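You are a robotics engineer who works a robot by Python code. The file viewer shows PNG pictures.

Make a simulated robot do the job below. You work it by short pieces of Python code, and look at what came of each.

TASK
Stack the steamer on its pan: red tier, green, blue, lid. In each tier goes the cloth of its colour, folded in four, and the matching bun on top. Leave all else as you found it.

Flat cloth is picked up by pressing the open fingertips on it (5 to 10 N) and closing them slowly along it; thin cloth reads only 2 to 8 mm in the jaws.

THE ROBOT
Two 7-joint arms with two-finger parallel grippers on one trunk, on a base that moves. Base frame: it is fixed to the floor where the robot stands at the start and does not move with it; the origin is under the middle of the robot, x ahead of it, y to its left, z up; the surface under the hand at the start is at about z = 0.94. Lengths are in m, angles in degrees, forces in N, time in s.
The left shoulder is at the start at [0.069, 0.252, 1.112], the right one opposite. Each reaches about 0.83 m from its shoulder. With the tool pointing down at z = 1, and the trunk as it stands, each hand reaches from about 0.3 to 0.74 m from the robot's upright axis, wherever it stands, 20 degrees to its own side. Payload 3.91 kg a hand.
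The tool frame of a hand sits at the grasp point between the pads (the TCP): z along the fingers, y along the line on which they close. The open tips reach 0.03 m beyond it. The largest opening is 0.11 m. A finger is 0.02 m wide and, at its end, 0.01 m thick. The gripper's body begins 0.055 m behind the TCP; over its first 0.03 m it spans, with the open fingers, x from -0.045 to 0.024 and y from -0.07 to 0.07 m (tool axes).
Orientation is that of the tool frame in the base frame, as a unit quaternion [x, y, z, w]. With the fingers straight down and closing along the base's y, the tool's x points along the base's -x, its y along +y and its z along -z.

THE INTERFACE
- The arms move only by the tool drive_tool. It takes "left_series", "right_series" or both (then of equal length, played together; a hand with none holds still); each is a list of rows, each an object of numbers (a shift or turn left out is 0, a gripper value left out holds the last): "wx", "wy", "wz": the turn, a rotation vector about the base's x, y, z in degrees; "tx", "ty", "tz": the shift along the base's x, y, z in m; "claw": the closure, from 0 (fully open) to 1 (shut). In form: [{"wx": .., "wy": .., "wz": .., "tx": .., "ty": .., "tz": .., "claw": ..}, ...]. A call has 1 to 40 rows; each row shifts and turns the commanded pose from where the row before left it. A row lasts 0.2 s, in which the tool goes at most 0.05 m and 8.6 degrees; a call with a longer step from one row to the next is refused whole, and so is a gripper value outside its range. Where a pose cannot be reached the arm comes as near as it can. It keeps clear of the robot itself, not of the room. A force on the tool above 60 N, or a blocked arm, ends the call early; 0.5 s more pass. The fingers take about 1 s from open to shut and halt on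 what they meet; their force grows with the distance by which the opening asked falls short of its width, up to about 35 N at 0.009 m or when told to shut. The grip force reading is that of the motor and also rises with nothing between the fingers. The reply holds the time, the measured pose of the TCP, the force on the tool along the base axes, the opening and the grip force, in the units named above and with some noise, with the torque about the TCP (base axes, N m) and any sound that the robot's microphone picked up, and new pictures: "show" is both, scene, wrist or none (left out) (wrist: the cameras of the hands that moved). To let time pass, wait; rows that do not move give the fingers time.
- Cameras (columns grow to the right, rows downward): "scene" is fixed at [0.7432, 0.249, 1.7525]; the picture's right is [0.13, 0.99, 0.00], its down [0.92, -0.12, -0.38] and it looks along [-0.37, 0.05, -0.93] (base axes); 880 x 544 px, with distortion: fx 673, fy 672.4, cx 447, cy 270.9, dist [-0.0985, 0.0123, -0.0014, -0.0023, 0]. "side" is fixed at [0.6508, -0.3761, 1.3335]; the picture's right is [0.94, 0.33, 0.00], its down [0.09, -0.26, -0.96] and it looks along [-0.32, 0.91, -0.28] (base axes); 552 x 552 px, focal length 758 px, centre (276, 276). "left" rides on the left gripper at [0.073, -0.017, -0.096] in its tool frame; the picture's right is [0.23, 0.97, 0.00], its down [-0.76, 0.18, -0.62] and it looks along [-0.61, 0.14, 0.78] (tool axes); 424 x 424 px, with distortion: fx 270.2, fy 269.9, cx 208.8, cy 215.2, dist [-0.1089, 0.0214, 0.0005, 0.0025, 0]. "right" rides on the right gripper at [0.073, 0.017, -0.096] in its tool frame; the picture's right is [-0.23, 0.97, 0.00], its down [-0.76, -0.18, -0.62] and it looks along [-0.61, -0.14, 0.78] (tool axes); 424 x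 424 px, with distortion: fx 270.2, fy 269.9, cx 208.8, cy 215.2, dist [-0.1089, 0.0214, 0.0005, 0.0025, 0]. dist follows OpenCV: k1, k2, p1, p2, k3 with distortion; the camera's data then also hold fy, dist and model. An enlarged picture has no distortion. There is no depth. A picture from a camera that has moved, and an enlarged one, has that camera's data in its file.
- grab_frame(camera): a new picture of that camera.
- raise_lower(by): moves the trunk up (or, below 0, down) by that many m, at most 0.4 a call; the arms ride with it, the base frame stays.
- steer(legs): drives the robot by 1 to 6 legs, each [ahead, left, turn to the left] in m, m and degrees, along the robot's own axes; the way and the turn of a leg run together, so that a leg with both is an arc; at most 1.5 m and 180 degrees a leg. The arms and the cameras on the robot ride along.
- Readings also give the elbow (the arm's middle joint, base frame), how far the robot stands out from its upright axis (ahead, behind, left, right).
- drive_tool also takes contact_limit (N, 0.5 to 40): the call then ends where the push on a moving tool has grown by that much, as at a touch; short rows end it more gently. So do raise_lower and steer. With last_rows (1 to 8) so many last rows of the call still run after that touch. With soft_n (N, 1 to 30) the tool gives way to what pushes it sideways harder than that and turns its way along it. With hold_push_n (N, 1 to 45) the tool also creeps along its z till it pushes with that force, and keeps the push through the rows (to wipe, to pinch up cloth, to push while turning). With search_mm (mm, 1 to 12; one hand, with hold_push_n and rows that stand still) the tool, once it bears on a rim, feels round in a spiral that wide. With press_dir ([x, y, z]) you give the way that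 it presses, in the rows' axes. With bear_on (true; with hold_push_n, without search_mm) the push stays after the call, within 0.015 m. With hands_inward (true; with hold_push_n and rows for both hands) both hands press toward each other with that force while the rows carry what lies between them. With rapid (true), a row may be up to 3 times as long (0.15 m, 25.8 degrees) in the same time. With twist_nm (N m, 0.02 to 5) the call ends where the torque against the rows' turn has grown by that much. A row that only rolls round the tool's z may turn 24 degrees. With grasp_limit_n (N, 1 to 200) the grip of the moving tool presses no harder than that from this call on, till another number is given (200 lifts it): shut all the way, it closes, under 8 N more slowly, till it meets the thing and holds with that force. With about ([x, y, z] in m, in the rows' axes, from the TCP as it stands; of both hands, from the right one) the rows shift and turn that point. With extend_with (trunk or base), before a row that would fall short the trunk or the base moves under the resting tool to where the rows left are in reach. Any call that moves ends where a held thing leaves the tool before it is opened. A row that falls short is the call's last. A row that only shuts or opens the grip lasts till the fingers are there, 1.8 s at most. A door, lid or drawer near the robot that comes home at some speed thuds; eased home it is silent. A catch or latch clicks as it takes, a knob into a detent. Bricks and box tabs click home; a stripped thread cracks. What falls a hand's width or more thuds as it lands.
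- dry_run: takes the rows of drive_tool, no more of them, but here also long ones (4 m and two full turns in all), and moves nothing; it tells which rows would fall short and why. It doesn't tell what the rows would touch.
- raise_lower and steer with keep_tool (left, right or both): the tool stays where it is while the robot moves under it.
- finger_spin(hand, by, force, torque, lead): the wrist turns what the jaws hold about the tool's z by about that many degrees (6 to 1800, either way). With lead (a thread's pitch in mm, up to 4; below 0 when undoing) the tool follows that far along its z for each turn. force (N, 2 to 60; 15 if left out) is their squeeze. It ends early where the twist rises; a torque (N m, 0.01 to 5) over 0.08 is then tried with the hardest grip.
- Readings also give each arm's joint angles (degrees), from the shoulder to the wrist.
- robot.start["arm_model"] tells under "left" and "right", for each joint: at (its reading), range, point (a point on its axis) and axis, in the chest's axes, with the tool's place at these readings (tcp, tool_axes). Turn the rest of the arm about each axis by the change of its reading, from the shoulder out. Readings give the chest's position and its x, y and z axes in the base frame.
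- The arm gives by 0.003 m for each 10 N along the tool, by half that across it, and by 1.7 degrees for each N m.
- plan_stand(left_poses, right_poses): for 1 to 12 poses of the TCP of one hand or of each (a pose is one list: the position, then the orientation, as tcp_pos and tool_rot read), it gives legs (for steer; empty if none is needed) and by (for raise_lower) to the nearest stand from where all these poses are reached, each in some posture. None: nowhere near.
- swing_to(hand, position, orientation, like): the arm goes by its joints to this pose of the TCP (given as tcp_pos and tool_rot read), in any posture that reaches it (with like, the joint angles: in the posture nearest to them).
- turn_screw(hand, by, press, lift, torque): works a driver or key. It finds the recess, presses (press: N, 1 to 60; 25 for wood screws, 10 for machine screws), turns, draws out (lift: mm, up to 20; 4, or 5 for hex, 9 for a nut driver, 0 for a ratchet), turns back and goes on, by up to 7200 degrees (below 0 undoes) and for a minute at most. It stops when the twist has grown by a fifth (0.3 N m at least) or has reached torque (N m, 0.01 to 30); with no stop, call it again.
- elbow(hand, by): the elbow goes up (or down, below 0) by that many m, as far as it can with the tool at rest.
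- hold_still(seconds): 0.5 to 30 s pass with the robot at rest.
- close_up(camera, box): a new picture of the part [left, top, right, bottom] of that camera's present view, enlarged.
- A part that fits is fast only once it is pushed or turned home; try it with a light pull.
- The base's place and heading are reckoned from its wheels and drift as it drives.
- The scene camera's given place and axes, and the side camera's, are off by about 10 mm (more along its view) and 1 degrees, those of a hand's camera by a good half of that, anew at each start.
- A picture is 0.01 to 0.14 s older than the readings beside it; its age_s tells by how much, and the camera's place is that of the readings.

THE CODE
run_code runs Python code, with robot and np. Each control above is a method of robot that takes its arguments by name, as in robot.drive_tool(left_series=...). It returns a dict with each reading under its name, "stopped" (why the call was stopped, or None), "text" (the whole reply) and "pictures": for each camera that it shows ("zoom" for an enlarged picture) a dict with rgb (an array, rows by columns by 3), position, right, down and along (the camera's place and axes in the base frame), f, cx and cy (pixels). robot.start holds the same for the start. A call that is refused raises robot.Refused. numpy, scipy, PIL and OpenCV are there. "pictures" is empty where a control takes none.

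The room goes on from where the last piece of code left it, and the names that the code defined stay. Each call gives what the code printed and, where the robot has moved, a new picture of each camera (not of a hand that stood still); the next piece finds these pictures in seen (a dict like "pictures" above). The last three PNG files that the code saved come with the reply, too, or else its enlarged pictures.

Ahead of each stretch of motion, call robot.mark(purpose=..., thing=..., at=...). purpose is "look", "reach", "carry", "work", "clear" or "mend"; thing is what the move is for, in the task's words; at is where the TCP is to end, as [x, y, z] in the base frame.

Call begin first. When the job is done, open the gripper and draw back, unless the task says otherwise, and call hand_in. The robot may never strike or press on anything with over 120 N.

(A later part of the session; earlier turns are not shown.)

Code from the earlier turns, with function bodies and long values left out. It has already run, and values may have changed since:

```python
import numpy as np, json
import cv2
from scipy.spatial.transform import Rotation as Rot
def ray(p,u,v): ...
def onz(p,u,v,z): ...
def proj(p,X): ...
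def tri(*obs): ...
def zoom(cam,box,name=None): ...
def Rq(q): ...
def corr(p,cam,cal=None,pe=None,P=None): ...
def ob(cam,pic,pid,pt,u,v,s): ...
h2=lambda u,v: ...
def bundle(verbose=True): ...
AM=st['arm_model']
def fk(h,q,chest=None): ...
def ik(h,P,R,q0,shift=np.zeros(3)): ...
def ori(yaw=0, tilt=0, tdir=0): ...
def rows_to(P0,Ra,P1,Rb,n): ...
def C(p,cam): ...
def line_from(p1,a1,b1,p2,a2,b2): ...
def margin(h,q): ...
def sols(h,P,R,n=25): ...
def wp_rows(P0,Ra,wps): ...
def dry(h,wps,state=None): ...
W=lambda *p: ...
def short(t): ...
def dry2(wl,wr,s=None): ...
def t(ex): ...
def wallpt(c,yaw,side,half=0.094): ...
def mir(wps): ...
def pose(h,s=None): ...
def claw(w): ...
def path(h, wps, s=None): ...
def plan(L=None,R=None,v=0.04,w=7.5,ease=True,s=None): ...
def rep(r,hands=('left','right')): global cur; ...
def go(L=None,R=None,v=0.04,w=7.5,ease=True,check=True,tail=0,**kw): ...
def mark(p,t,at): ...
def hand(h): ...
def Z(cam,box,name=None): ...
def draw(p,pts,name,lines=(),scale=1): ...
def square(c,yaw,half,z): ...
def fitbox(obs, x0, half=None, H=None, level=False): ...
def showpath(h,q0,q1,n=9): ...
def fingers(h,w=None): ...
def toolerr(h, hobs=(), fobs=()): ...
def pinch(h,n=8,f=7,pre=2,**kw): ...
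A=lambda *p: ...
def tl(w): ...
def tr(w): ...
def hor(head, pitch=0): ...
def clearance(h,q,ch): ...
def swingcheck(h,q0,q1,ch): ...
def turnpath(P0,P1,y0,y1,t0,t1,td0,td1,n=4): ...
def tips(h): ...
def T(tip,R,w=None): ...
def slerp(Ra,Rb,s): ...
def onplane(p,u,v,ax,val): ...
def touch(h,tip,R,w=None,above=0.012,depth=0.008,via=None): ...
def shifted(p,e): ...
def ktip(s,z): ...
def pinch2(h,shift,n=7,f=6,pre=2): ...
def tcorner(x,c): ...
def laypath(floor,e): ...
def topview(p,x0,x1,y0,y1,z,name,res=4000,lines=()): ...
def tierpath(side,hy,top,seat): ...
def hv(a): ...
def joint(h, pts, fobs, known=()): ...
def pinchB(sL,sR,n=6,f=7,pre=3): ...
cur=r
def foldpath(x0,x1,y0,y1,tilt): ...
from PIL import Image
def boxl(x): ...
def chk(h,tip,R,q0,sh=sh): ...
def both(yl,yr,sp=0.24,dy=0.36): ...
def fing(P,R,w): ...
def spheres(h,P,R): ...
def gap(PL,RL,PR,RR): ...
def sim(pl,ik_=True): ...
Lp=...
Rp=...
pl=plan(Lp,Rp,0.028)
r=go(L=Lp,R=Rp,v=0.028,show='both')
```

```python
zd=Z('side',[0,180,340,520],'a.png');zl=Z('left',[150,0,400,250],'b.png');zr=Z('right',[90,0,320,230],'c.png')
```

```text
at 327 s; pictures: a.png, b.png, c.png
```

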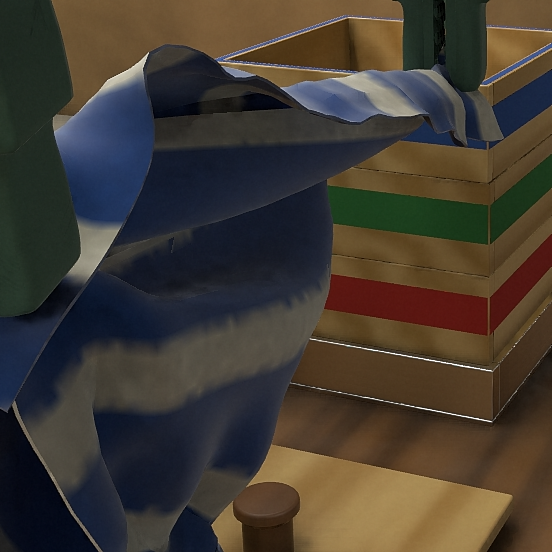

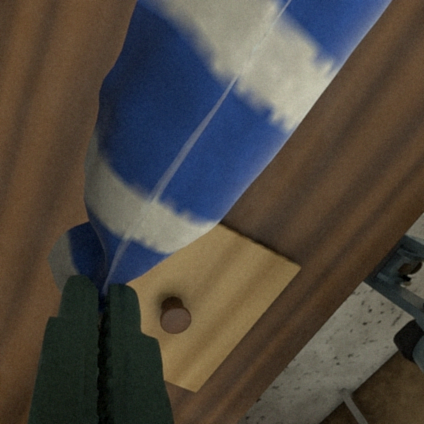

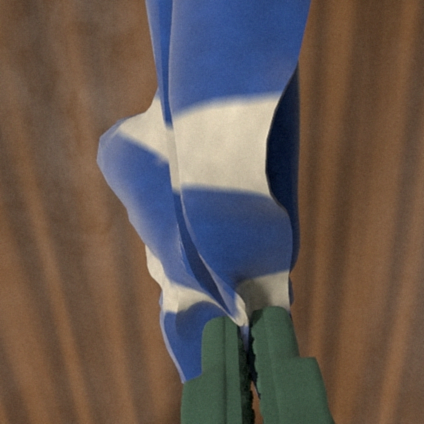

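```python
sd=hand('side');sc=hand('scene')
out=[[0.512,-0.005,1.25],[0.512,-0.005,1.02],[0.512,-0.24,1.02],[0.512,-0.24,1.25],[0.512,-0.005,1.25]]
st=[[[0.512,y,1.25],[0.512,y,1.02]] for y in (-0.05,-0.09,-0.135,-0.18)]
draw(sd,[],'a.png',[out]+st,scale=1.5)
print(proj(sc,out))
zb=Z('scene',[0,220,200,400],'b.png')
zd=Z('side',[0,330,222,552],'c.png')
```

```text
[[  98.6929  288.2284]
 [ 196.3249  363.3496]
 [  -5.6768  387.3686]
 [-168.8033  322.0415]
 [  98.6929  288.2284]]
at 327 s; pictures: a.png, b.png, c.png
```

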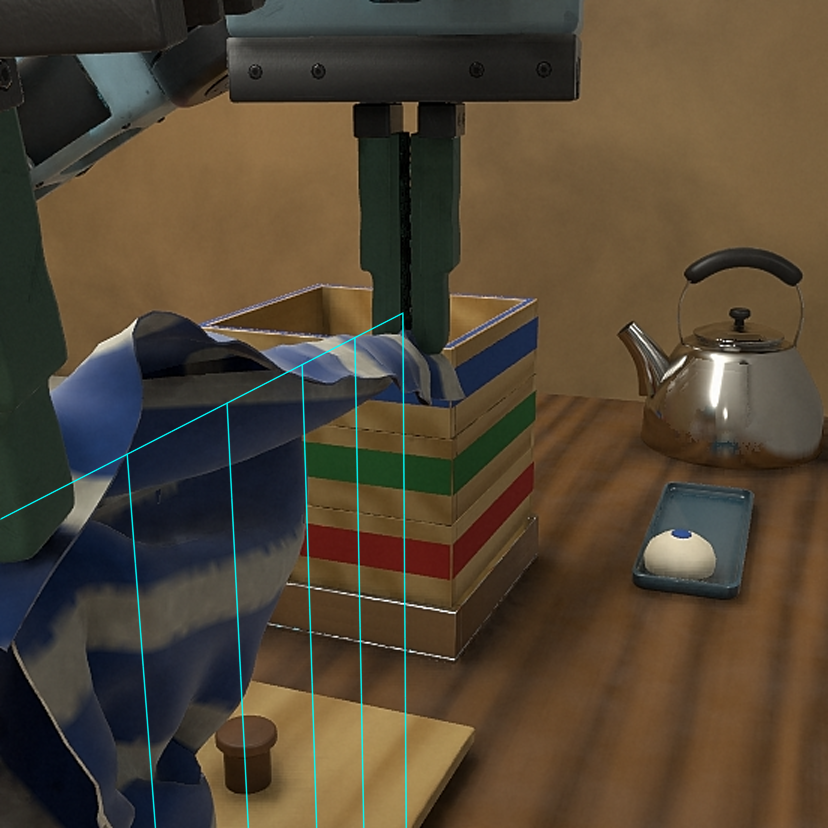

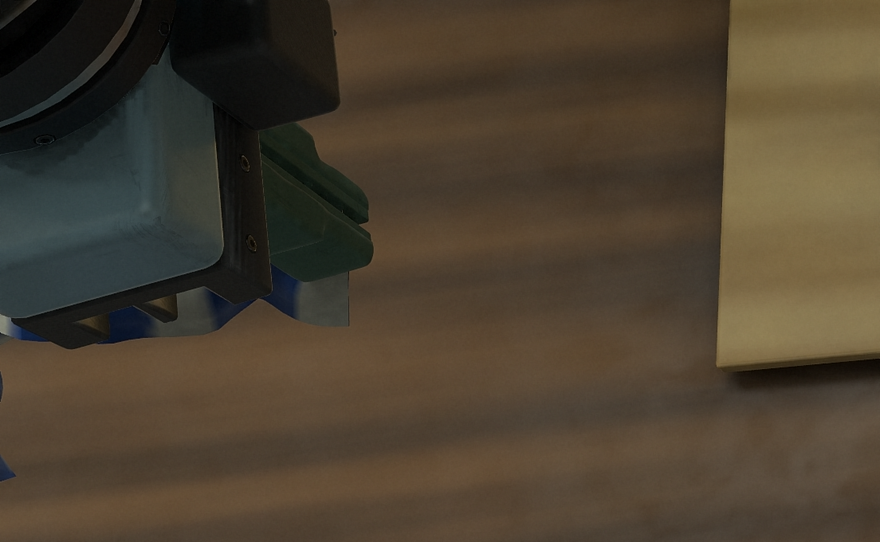

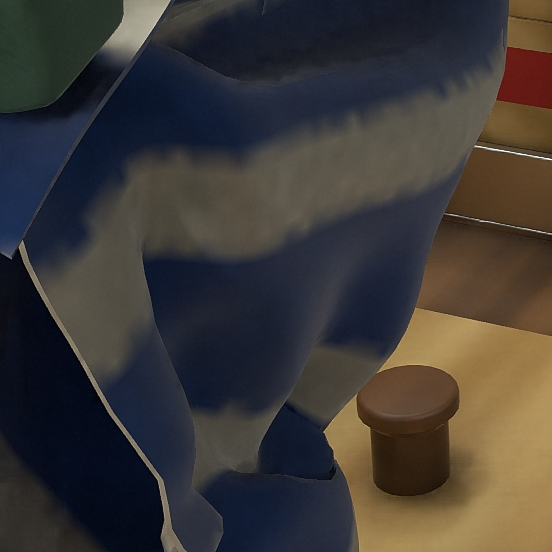

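```python
zr=Z('right',[165,110,275,220],'c.png');zd=Z('side',[0,280,170,450],'a.png');zd2=Z('side',[60,190,310,440],'b.png')
```

```text
at 327 s; pictures: c.png, a.png, b.png
```

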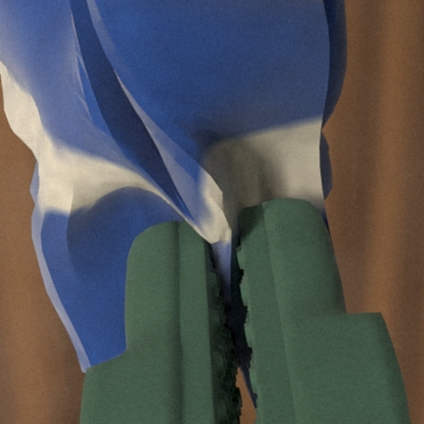

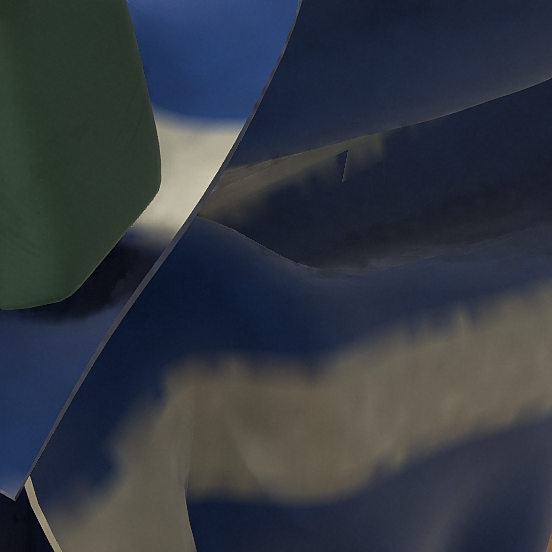

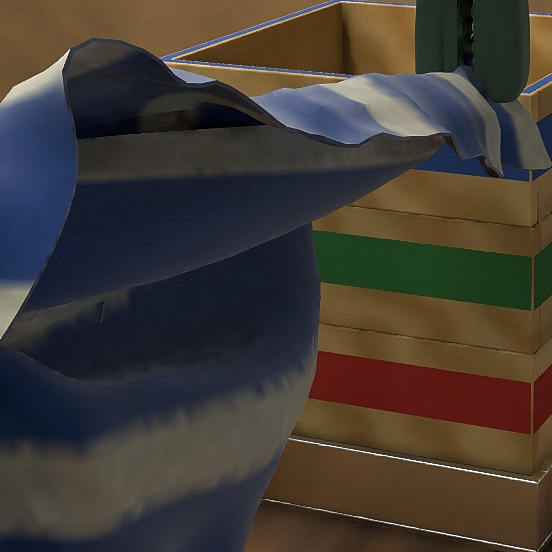

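```python
Lp=[T([0.512,0.005,1.275],ori(100)),T([0.506,0.025,1.305],ori(98,6,0)),T([0.50,0.04,1.315],ori(95,10,0))]
Rp=[T([0.508,-0.182,1.185],ori(-88,35,86)),T([0.497,-0.095,1.135],ori(-100,60,78)),T([0.487,0.0,1.112],ori(-108,78,72))]
pl=plan(Lp,Rp,0.03);print(robot.dry_run(**pl)['text'][:400])
for g_,ii,el in sim(pl): print(round(g_,3),ii,el['left'].round(3),el['right'].round(3))
def spacing(pl):
    st={h:list(pose(h)) for h in('left','right')};o=[]
    for i in range(len(pl['left_series'])):
        for h in st:
            x=pl[h+'_series'][i];st[h][0]=st[h][0]+np.array([x.get(k,0) for k in('tx','ty','tz')]);st[h][1]=Rot.from_rotvec(np.radians([x.get(k,0) for k in('wx','wy','wz')])).as_matrix()@st[h][1]
        o.append(np.linalg.norm(st['left'][0]+0.03*st['left'][1][:,2]-st['right'][0]-0.03*st['right'][1][:,2]))
    return np.round(o,3)
print(spacing(pl))
```

```text
every row is in reach
0.041 (np.int64(0), np.int64(0)) [0.314 0.213 1.386] [ 0.313 -0.485  1.343]
0.051 (np.int64(0), np.int64(0)) [0.312 0.213 1.389] [ 0.312 -0.504  1.324]
0.065 (np.int64(0), np.int64(0)) [0.31  0.213 1.392] [ 0.31  -0.52   1.305]
0.082 (np.int64(0), np.int64(0)) [0.308 0.214 1.395] [ 0.307 -0.533  1.285]
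0.1 (np.int64(0), np.int64(0)) [0.304 0.218 1.399] [ 0.305 -0.544  1.266]
0.12 (np.int64(0), np.int64(0)) [0.299 0.224 1.403] [ 0.303 -0.549  1.248]
0.14 (np.int64(0), np.int64(0)) [0.295 0.231 1.407] [ 0.304 -0.551  1.232]
0.147 (np.int64(13), np.int64(0)) [0.29  0.238 1.41 ] [ 0.306 -0.549  1.217]
0.144 (np.int64(13), np.int64(0)) [0.287 0.244 1.412] [ 0.312 -0.541  1.207]
0.14 (np.int64(13), np.int64(0)) [0.284 0.25  1.413] [ 0.321 -0.521  1.257]
0.136 (np.int64(13), np.int64(0)) [0.28  0.256 1.414] [ 0.333 -0.482  1.297]
0.134 (np.int64(13), np.int64(0)) [0.279 0.259 1.414] [ 0.339 -0.467  1.299]
[0.221 0.215 0.211 0.208 0.207 0.207 0.208 0.208 0.208 0.208 0.208 0.207]
at 327 s; pictures: scene, side
```

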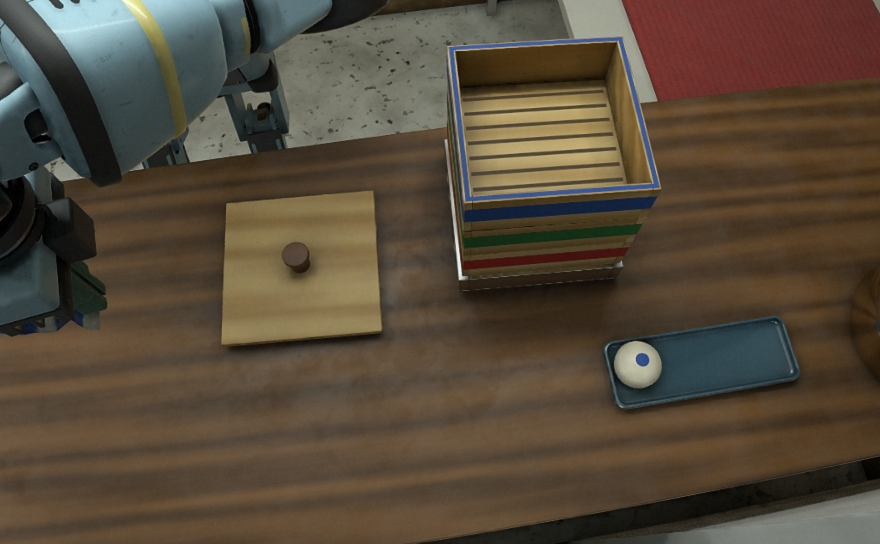

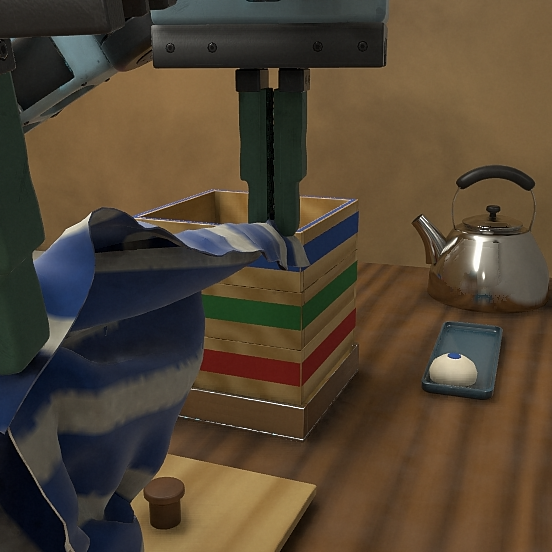

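```python
def qs(h,pl):
    P,R=pose(h);q=np.array(cur[h+'_joint angles'],float)
    for x in pl[h+'_series']:
        P=P+np.array([x.get(k,0) for k in('tx','ty','tz')]);R=Rot.from_rotvec(np.radians([x.get(k,0) for k in('wx','wy','wz')])).as_matrix()@R
        q,e1,e2=ik(h,P,R,q);pts=fk(h,q)[2];print(q.round(0),round(e1,1),pts[3].round(3),pts[5].round(3))
qs('right',pl)
print(AM['right']['range'])
Rp2=[T([0.508,-0.182,1.185],ori(-82,32,92)),T([0.497,-0.095,1.135],ori(-85,52,92)),T([0.495,0.0,1.112],ori(-88,66,92))]
pl2=plan(Lp,Rp2,0.03);print(robot.dry_run(**pl2)['text'][:100]);qs('right',pl2)
```

```text
[134.  30. -88.  77. 118. -98. 135.] 0.0 [ 0.313 -0.485  1.343] [ 0.514 -0.278  1.453]
[130.  33. -86.  82. 119. -91. 138.] 0.0 [ 0.312 -0.504  1.324] [ 0.51  -0.291  1.427]
[127.  36. -85.  87. 120. -83. 141.] 0.0 [ 0.31  -0.52   1.305] [ 0.506 -0.301  1.398]
[123.  39. -84.  92. 120. -75. 143.] 0.0 [ 0.307 -0.533  1.285] [ 0.5   -0.307  1.369]
[119.  41. -84.  96. 119. -66. 146.] 0.0 [ 0.305 -0.544  1.266] [ 0.491 -0.309  1.339]
[116.  42. -83. 101. 117. -57. 149.] 0.0 [ 0.303 -0.549  1.248] [ 0.481 -0.304  1.307]
[112.  43. -84. 105. 114. -47. 153.] 0.0 [ 0.304 -0.551  1.232] [ 0.469 -0.294  1.275]
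[109.  42. -85. 108. 110. -37. 158.] 0.0 [ 0.306 -0.549  1.217] [ 0.457 -0.281  1.244]
[107.  41. -88. 110. 103. -27. 164.] 0.0 [ 0.312 -0.541  1.207] [ 0.446 -0.263  1.218]
[ 119.   36. -107.  111.  104.   -7.  170.] 0.0 [ 0.321 -0.521  1.257] [ 0.436 -0.242  1.193]
[ 127.   28. -121.  111.  119.   12.  162.] 0.0 [ 0.333 -0.482  1.297] [ 0.425 -0.217  1.168]
[ 127.   25. -123.  111.  122.   17.  159.] 0.0 [ 0.339 -0.467  1.299] [ 0.421 -0.205  1.158]
[[-66.0, 170.0], [-23.0, 147.0], [-147.0, 147.0], [2.0, 144.0], [-164.0, 164.0], [-115.0, 115.0], [-172.0, 172.0]]
every row is in reach
[133.  29. -88.  77. 118. -98. 134.] 0.0 [ 0.314 -0.485  1.342] [ 0.515 -0.277  1.451]
[129.  33. -86.  82. 119. -91. 136.] 0.0 [ 0.315 -0.501  1.32 ] [ 0.514 -0.288  1.421]
[125.  35. -85.  86. 120. -84. 137.] 0.0 [ 0.315 -0.514  1.299] [ 0.513 -0.296  1.39 ]
[121.  37. -84.  89. 121. -77. 137.] 0.0 [ 0.316 -0.523  1.278] [ 0.511 -0.298  1.359]
[117.  37. -83.  92. 122. -70. 138.] 0.0 [ 0.319 -0.525  1.259] [ 0.508 -0.292  1.329]
[113.  37. -82.  94. 122. -63. 138.] 0.0 [ 0.322 -0.523  1.24 ] [ 0.505 -0.282  1.3  ]
[109.  36. -81.  95. 122. -56. 138.] 0.0 [ 0.327 -0.517  1.221] [ 0.503 -0.269  1.272]
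[106.  34. -81.  95. 122. -51. 138.] 0.0 [ 0.334 -0.506  1.206] [ 0.503 -0.252  1.25 ]
[103.  31. -81.  95. 121. -46. 138.] 0.0 [ 0.34  -0.492  1.191] [ 0.502 -0.233  1.229]
[101.  28. -80.  93. 121. -42. 137.] 0.0 [ 0.346 -0.475  1.176] [ 0.502 -0.211  1.209]
[ 99.  26. -80.  92. 122. -40. 137.] 0.0 [ 0.349 -0.467  1.169] [ 0.502 -0.201  1.201]
at 327 s; pictures: scene, side
```

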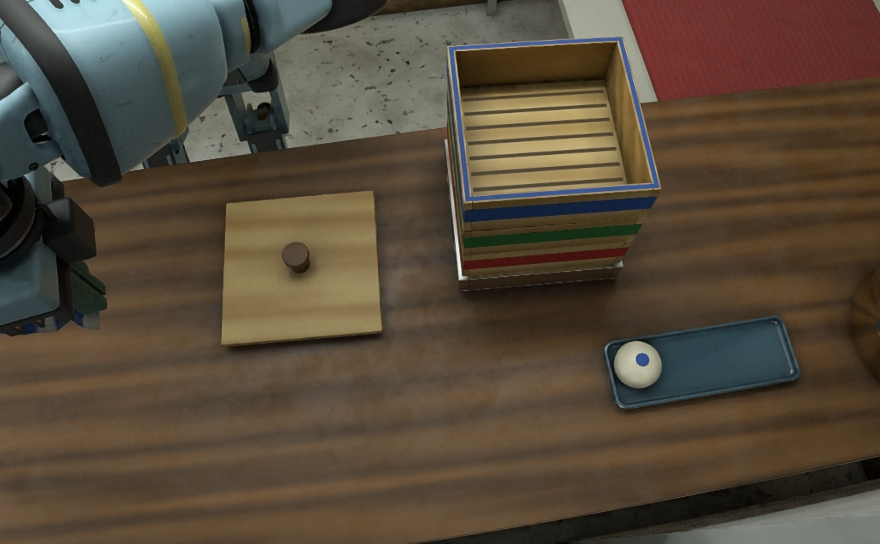

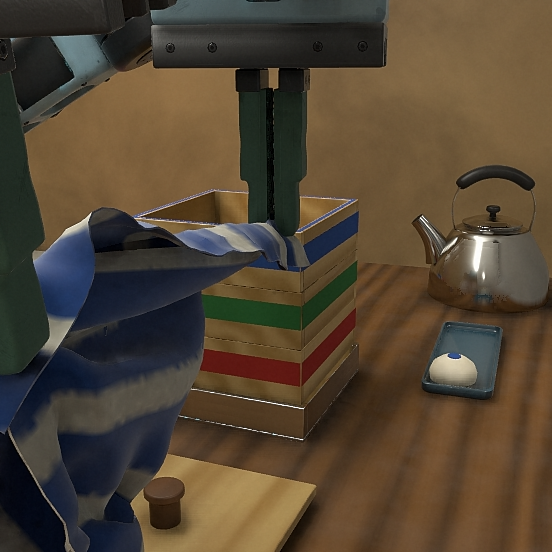

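```python
mark('mend','blue cloth',Rp2[-1][0])
r=go(L=Lp,R=Rp2,v=0.03,show='both')
print(cur['right_elbow'])
zb=Z('scene',[60,220,260,420],'a.png')
```

```text
t 329.7 stopped None
left [0.4952 0.0412 1.3438] yaw 95.0 z [ 0.179  0.009 -0.984] w 0.0024 g 5.2 F [-0.2, 0.1, -0.6] T [-0.01, -0.03, 0.01] q [148.  23. -95.  75. -65. 104. -32.]
right [ 0.4965 -0.0277  1.1238] yaw -88.0 z [-0.033  0.912 -0.408] w 0.003 g 34.9 F [0.8, 0.0, 0.1] T [0.0, 0.04, 0.16] q [ 99.  26. -80.  92. 121. -40. 137.]
  | left joints allow a turn about the tool's z of: [140.0, -220.0]
  | right joints allow a turn about the tool's z of: [60.0, -310.0]
  | robot x, y, heading: [-0.002, -0.0969, 0.3]
[0.3479, -0.4671, 1.168]
at 331 s; pictures: scene, right, left, side, a.png
```

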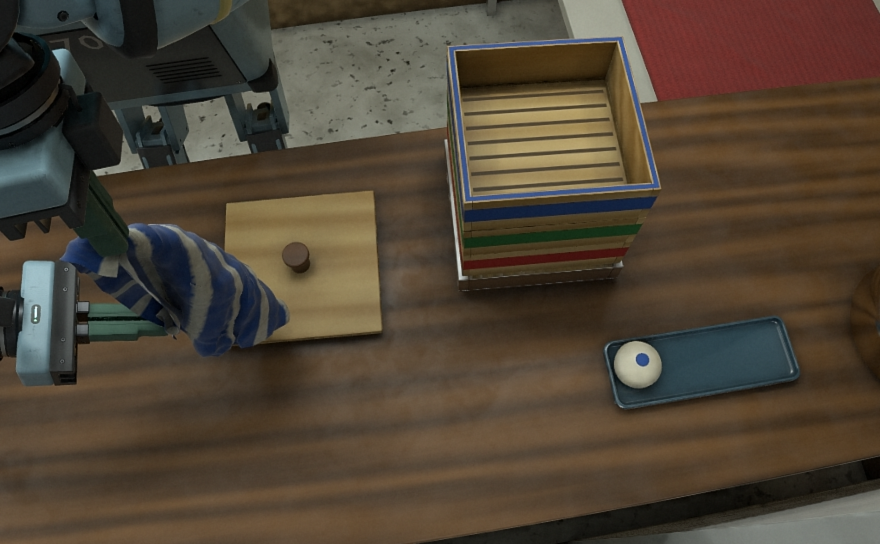

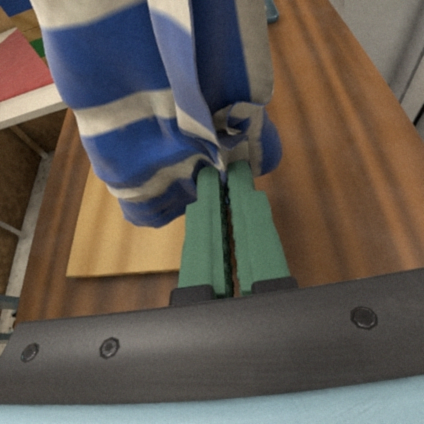

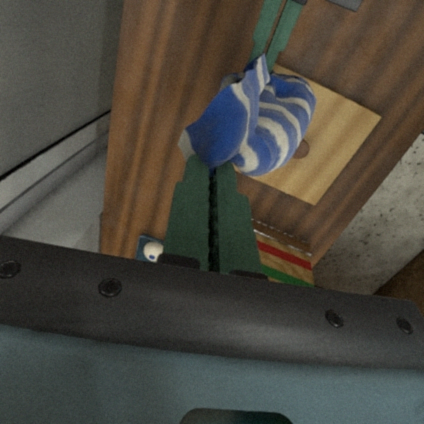

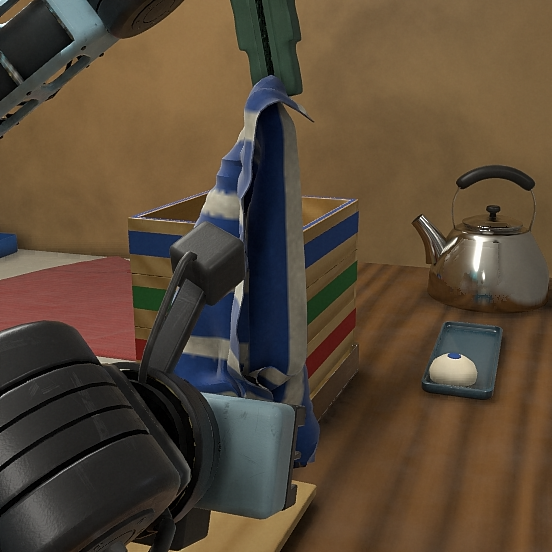

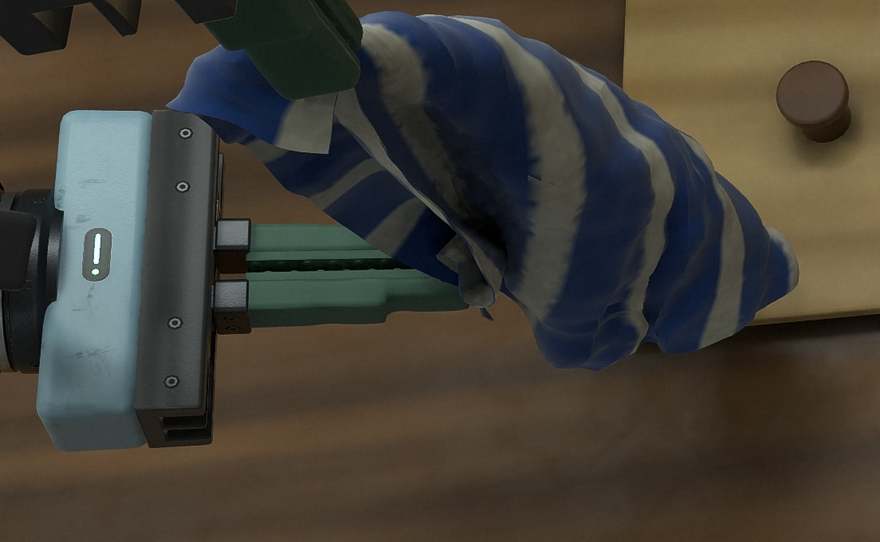

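```python
zr0=Z('right',[170,80,300,210],'c.png')
P,R=pose('right')
mark('mend','blue cloth',P-0.04*R[:,2])
d=-R[:,2]
r=robot.drive_tool(right_series=[dict(claw=claw(0.04)),dict(tz=0.0)]+[dict(tx=float(d[0]*s),ty=float(d[1]*s),tz=float(d[2]*s*0.3)) for s in (0.012,0.018,0.012)],show='both');rep(r,['right'])
r=robot.hold_still(seconds=1.0)
zr=Z('right',[80,0,340,260],'b.png');zb=Z('scene',[60,200,300,400],'a.png')
```

```text
t 333.1 stopped None
right [ 0.4968 -0.0668  1.1285] yaw -88.0 z [-0.032  0.912 -0.409] w 0.04 g 0.0 F [1.5, 0.1, 0.1] T [-0.01, 0.08, 0.22] q [ 98.  31. -77.  95. 123. -44. 134.]
  | right joints allow a turn about the tool's z of: [60.0, -310.0]
  | robot x, y, heading: [-0.002, -0.0968, 0.3]
at 336 s; pictures: scene, right, side, c.png, b.png, a.png
```

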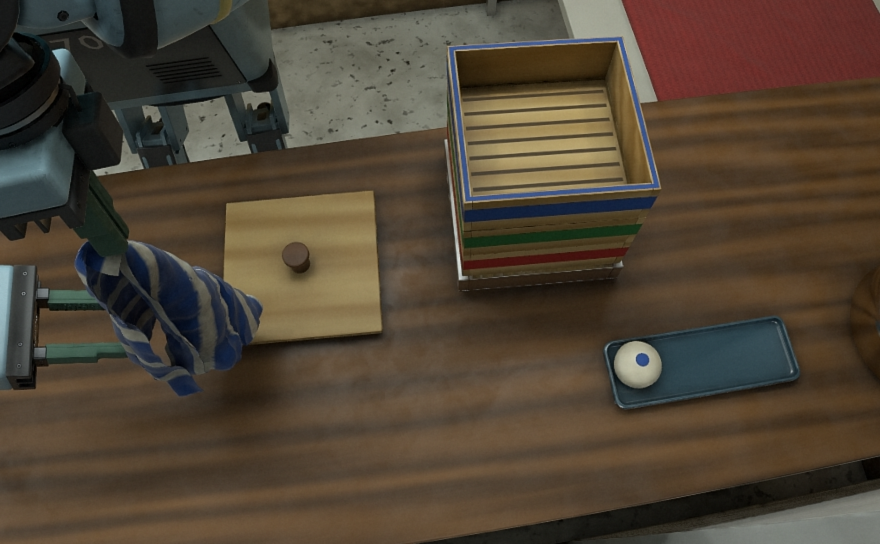

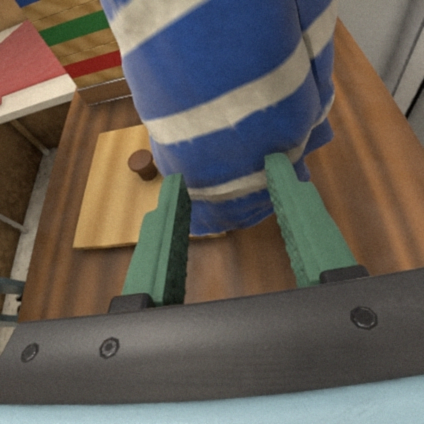

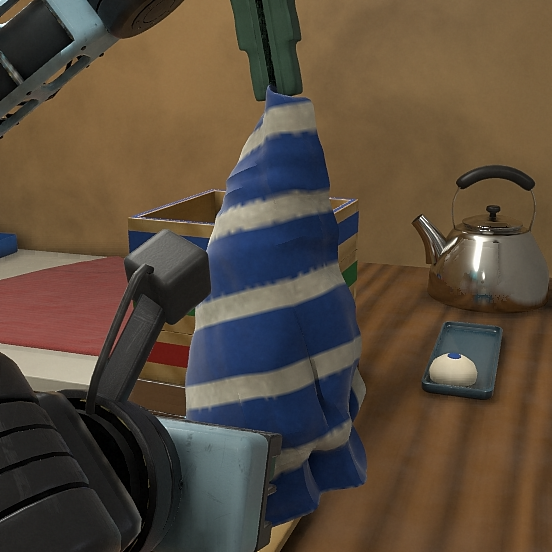

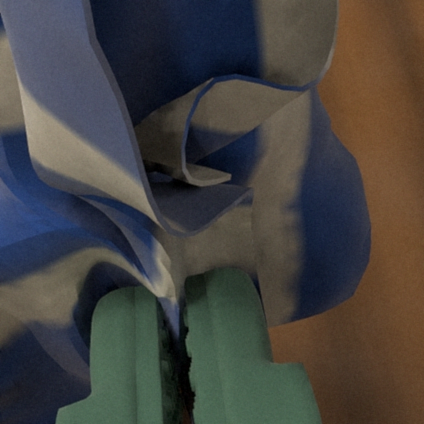

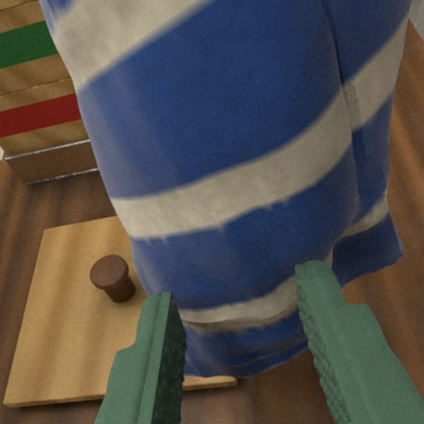

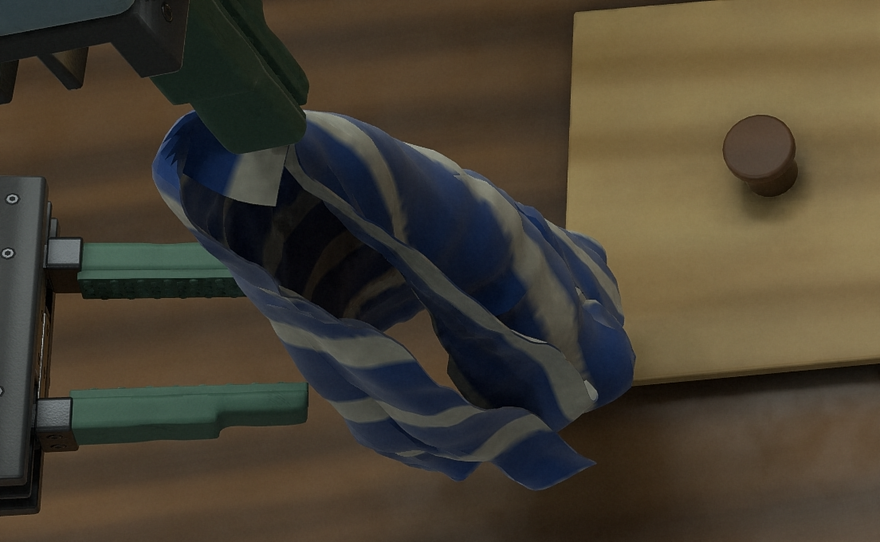

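```python
zd=Z('side',[250,320,430,500],'b.png');zb=Z('scene',[120,320,240,410],'a.png');zl=Z('left',[130,20,330,220],'c.png')
```

```text
at 339 s; pictures: b.png, a.png, c.png
```

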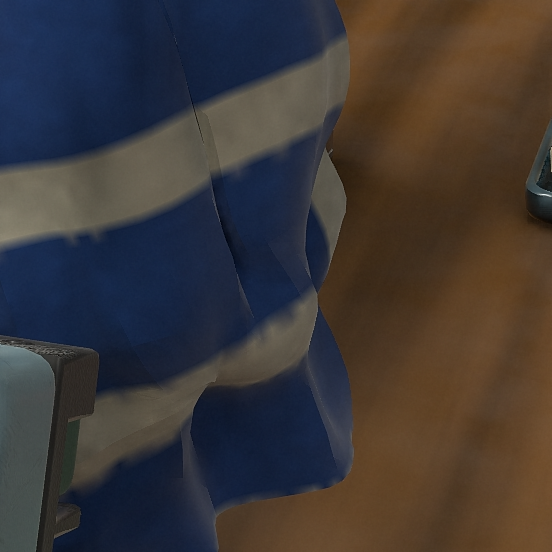

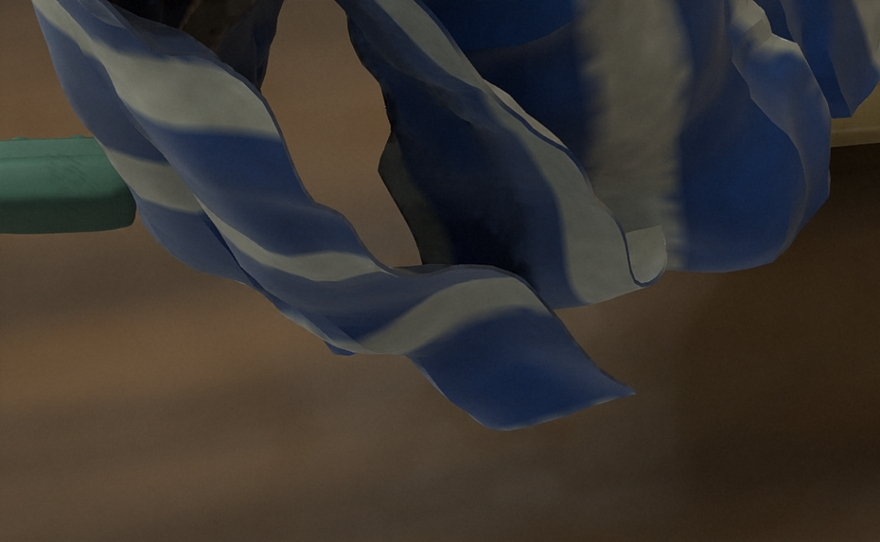

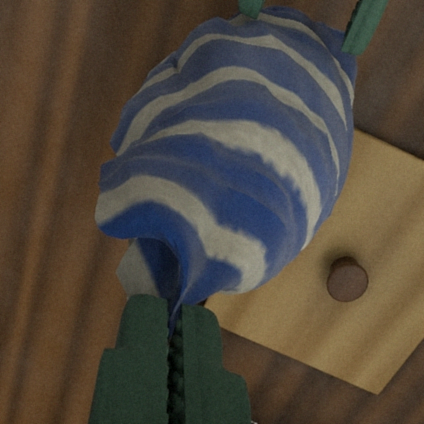

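```python
X1,r1=tri((zd,345,480),(zb,500,430));print(X1,r1)
X2,r2=tri((zd,215,512),(zb,335,353));print(X2,r2)
for z in (X1[2],X1[2]+0.01): print('B',onz(zb,634,394,z),'stripe edge',onz(zb,548,303,z+0.028),onz(zb,530,280,z+0.04))
print(tips('left'))
for tip,yaw in [([0.50,0.04,1.315],-40),([0.44,0.0,1.315],-55),([0.42,-0.05,1.315],-70),([0.40,-0.05,1.315],-80),([0.38,-0.03,1.315],-80)]:
    Lt=[T((np.array(tip)+tips('left'))/2,ori((95+yaw)/2,10,0)),T(tip,ori(yaw,10,0))]
    print(tip,yaw,robot.dry_run(**plan(Lt,None))['text'][:140])
```

```text
[0.5636 0.0122 1.0893] [0.0004855238815060889, 0.0004855238815061843]
[ 0.5464 -0.0143  1.0936] [0.0007971375491759513, 0.0007971375491760813]
B [0.56   0.0345 1.0893] stripe edge [0.5506 0.0297 1.1173] [0.5501 0.031  1.1293]
B [0.5627 0.0378 1.0993] stripe edge [0.5537 0.0332 1.1273] [0.5532 0.0345 1.1393]
[0.5005 0.0411 1.3143]
[0.5, 0.04, 1.315] -40 every row is in reach
[0.44, 0.0, 1.315] -55 every row is in reach
[0.42, -0.05, 1.315] -70 every row is in reach
[0.4, -0.05, 1.315] -80 left hand would fall short: row 24, 25 (row 24: joint 6, 7 at its end (1 is at the shoulder); short by 0.002 m and 4.0 degrees; another post
[0.38, -0.03, 1.315] -80 left hand would fall short: row 25 (row 25: joint 6, 7 at its end (1 is at the shoulder); short by 0.002 m and 3.0 degrees; another posture
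at 339 s; pictures: scene, side
```

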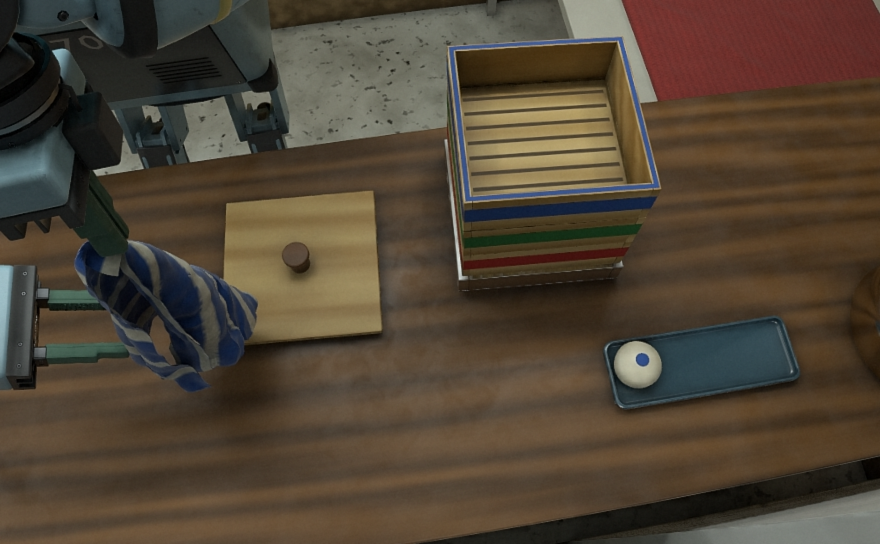

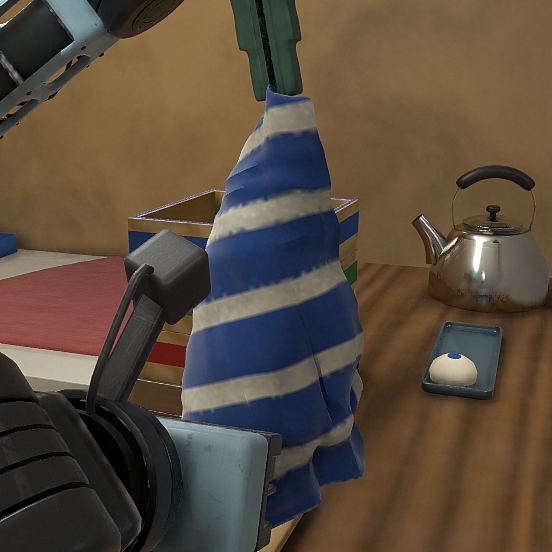

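```python
def plan_turn(tipL,yaw):
    t0=tips('left')
    Lt=[T(t0+(np.array(tipL)-t0)*s,ori(95+(yaw-95)*s,10,0)) for s in (0.33,0.66,1)]
    Rt=[T([0.485,-0.095,1.115],hor(98,22),0.03),T([0.45,-0.12,1.11],hor(106,18),0.03),T([0.425,-0.115,1.105],hor(112,15),0.03)]
    return Lt,Rt
for tip,yaw in [([0.43,0.02,1.315],-62),([0.42,0.01,1.315],-66),([0.41,0.0,1.315],-68)]:
    Lt,Rt=plan_turn(tip,yaw);pl=plan(Lt,Rt,0.03,6.5)
    print(tip,yaw,len(pl['left_series']),robot.dry_run(**pl)['text'][:140],min(g_ for g_,_,_ in sim(pl,False)))
qs('right',{'right_series':plan(None,Rt,0.04)['right_series']})
```

```text
[0.43, 0.02, 1.315] -62 26 every row is in reach 0.13589045331146987
[0.42, 0.01, 1.315] -66 26 every row is in reach 0.13571444808648167
[0.41, 0.0, 1.315] -68 27 every row is in reach 0.13538538409389422
[ 96.  34. -75.  95. 126. -47. 130.] 0.0 [ 0.327 -0.509  1.158] [ 0.508 -0.263  1.204]
[ 93.  37. -71.  95. 131. -53. 123.] 0.0 [ 0.315 -0.527  1.148] [ 0.513 -0.295  1.198]
[ 89.  40. -68.  96. 136. -59. 116.] 0.0 [ 0.302 -0.54   1.134] [ 0.511 -0.318  1.184]
[ 86.  40. -67.  97. 140. -63. 112.] 0.0 [ 0.297 -0.541  1.121] [ 0.506 -0.318  1.169]
[ 85.  39. -66.  97. 141. -64. 110.] 0.0 [ 0.298 -0.537  1.115] [ 0.505 -0.312  1.162]
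at 339 s; pictures: scene, side
```

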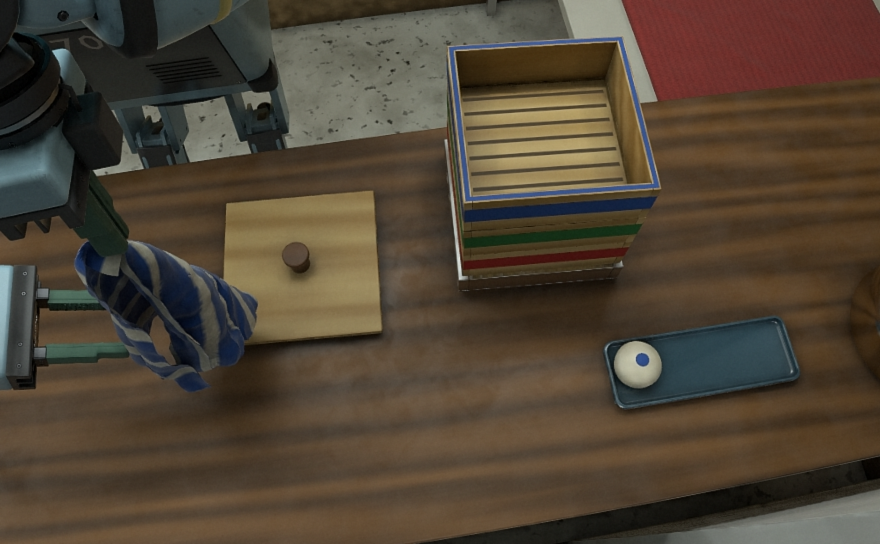

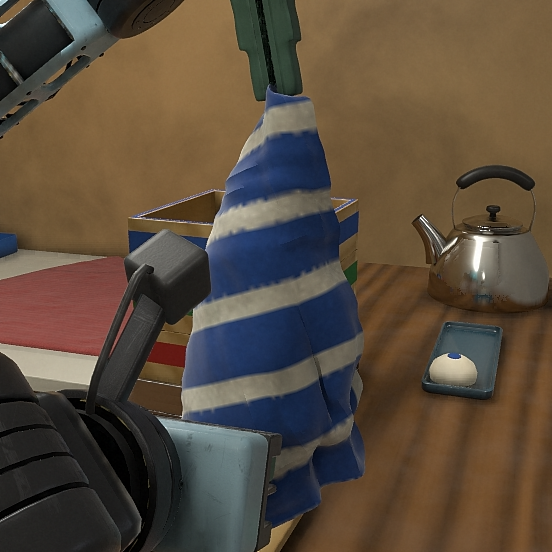

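```python
t0=tips('left');tipL=np.array([0.43,0.035,1.315])
Lt=[T(t0+(tipL-t0)*s,ori(95+(-60-95)*s,10,0)) for s in (0.33,0.66,1)]
Rt=[T([0.485,-0.075,1.115],hor(98,24),0.03),T([0.455,-0.088,1.112],hor(105,22),0.03),T([0.425,-0.085,1.108],hor(110,20),0.03)]
mark('mend','blue cloth',Rt[-1][0])
r=go(L=Lt,R=Rt,v=0.03,w=6.5,tail=4,show='both')
print(cur['right_elbow'])
r=robot.hold_still(seconds=1.5)
zr=Z('right',[80,0,340,260],'b.png');zb=Z('scene',[60,150,300,350],'a.png')
```

```text
t 344.8 stopped None
left [0.4258 0.0349 1.3441] yaw -59.5 z [ 0.178  0.001 -0.984] w 0.0024 g 5.4 F [-0.2, 0.1, -0.4] T [-0.03, -0.02, 0.01] q [ 144.   28.  -82.   90.  -66.  109. -172.]
right [ 0.4356 -0.1114  1.1183] yaw -70.0 z [-0.32   0.884 -0.34 ] w 0.03 g 0.0 F [1.1, 0.1, 0.2] T [-0.02, 0.04, 0.17] q [ 90.  36. -70.  98. 136. -59. 116.]
  | left joints allow a turn about the tool's z of: [0.0, -360.0]
  | right joints allow a turn about the tool's z of: [70.0, -300.0]
  | robot x, y, heading: [-0.002, -0.0969, 0.3]
[0.3118, -0.5221, 1.1339]
at 347 s; pictures: scene, right, left, side, b.png, a.png
```

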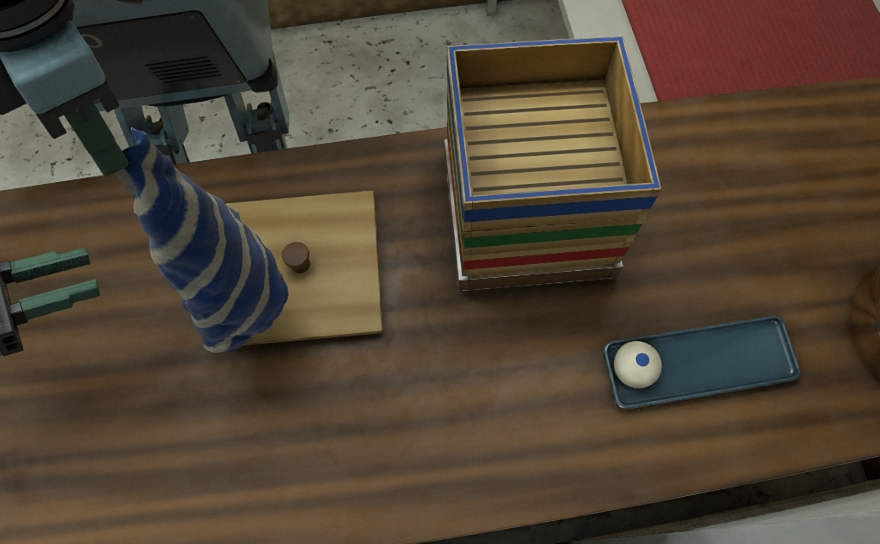

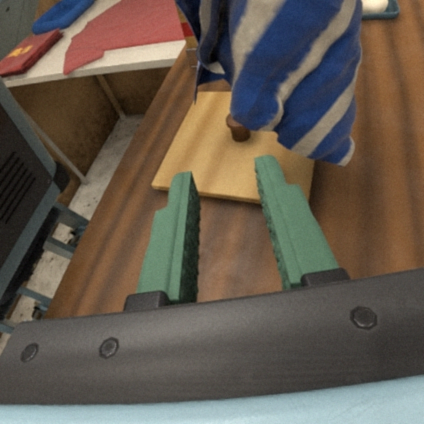

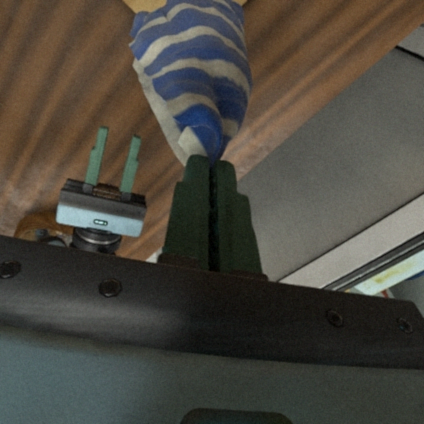

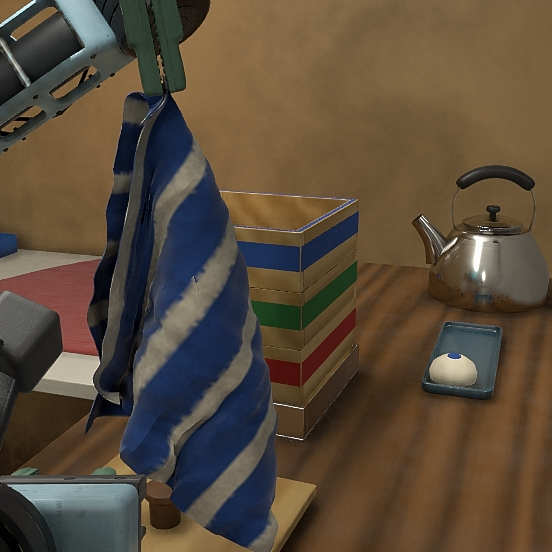

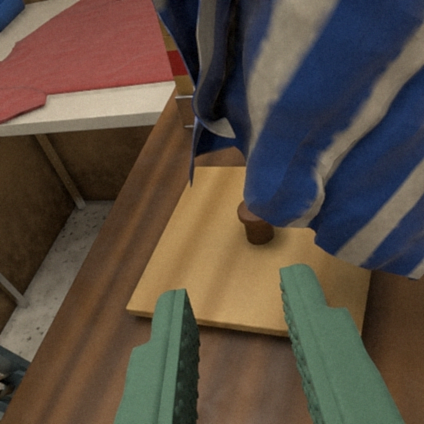

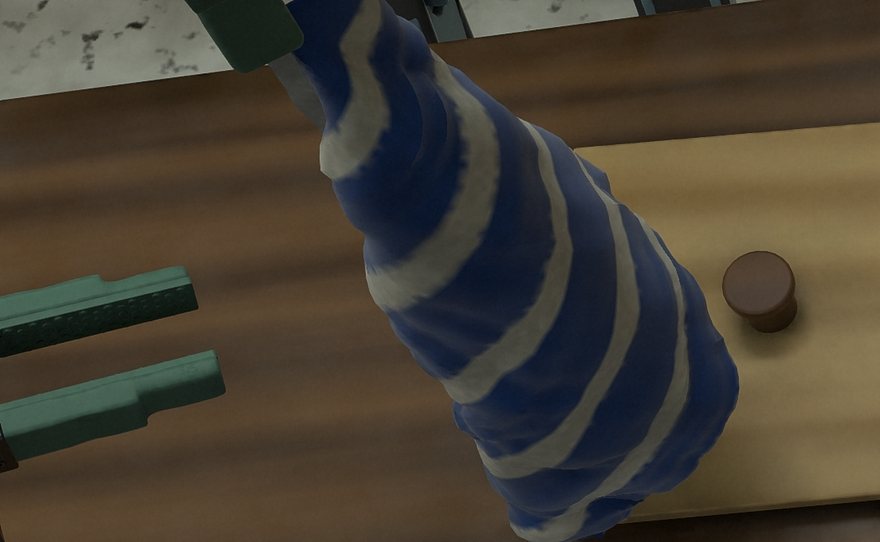

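```python
ims=[]
for i in range(4):
    zr=Z('right',[150,20,260,130]);zd=Z('side',[50,330,170,450])
    ims.append(np.hstack([zr['rgb'],cv2.resize(zd['rgb'],(424,424))]))
    print(zr.get('age_s'))
Image.fromarray(np.vstack([np.hstack(ims[:2]),np.hstack(ims[2:])])).save('a.png')
Image.fromarray(zr['rgb']).save('b.png');Image.fromarray(zd['rgb']).save('c.png')
```

```text
0.025
0.025
0.025
0.025
at 347 s; pictures: a.png, b.png, c.png
```

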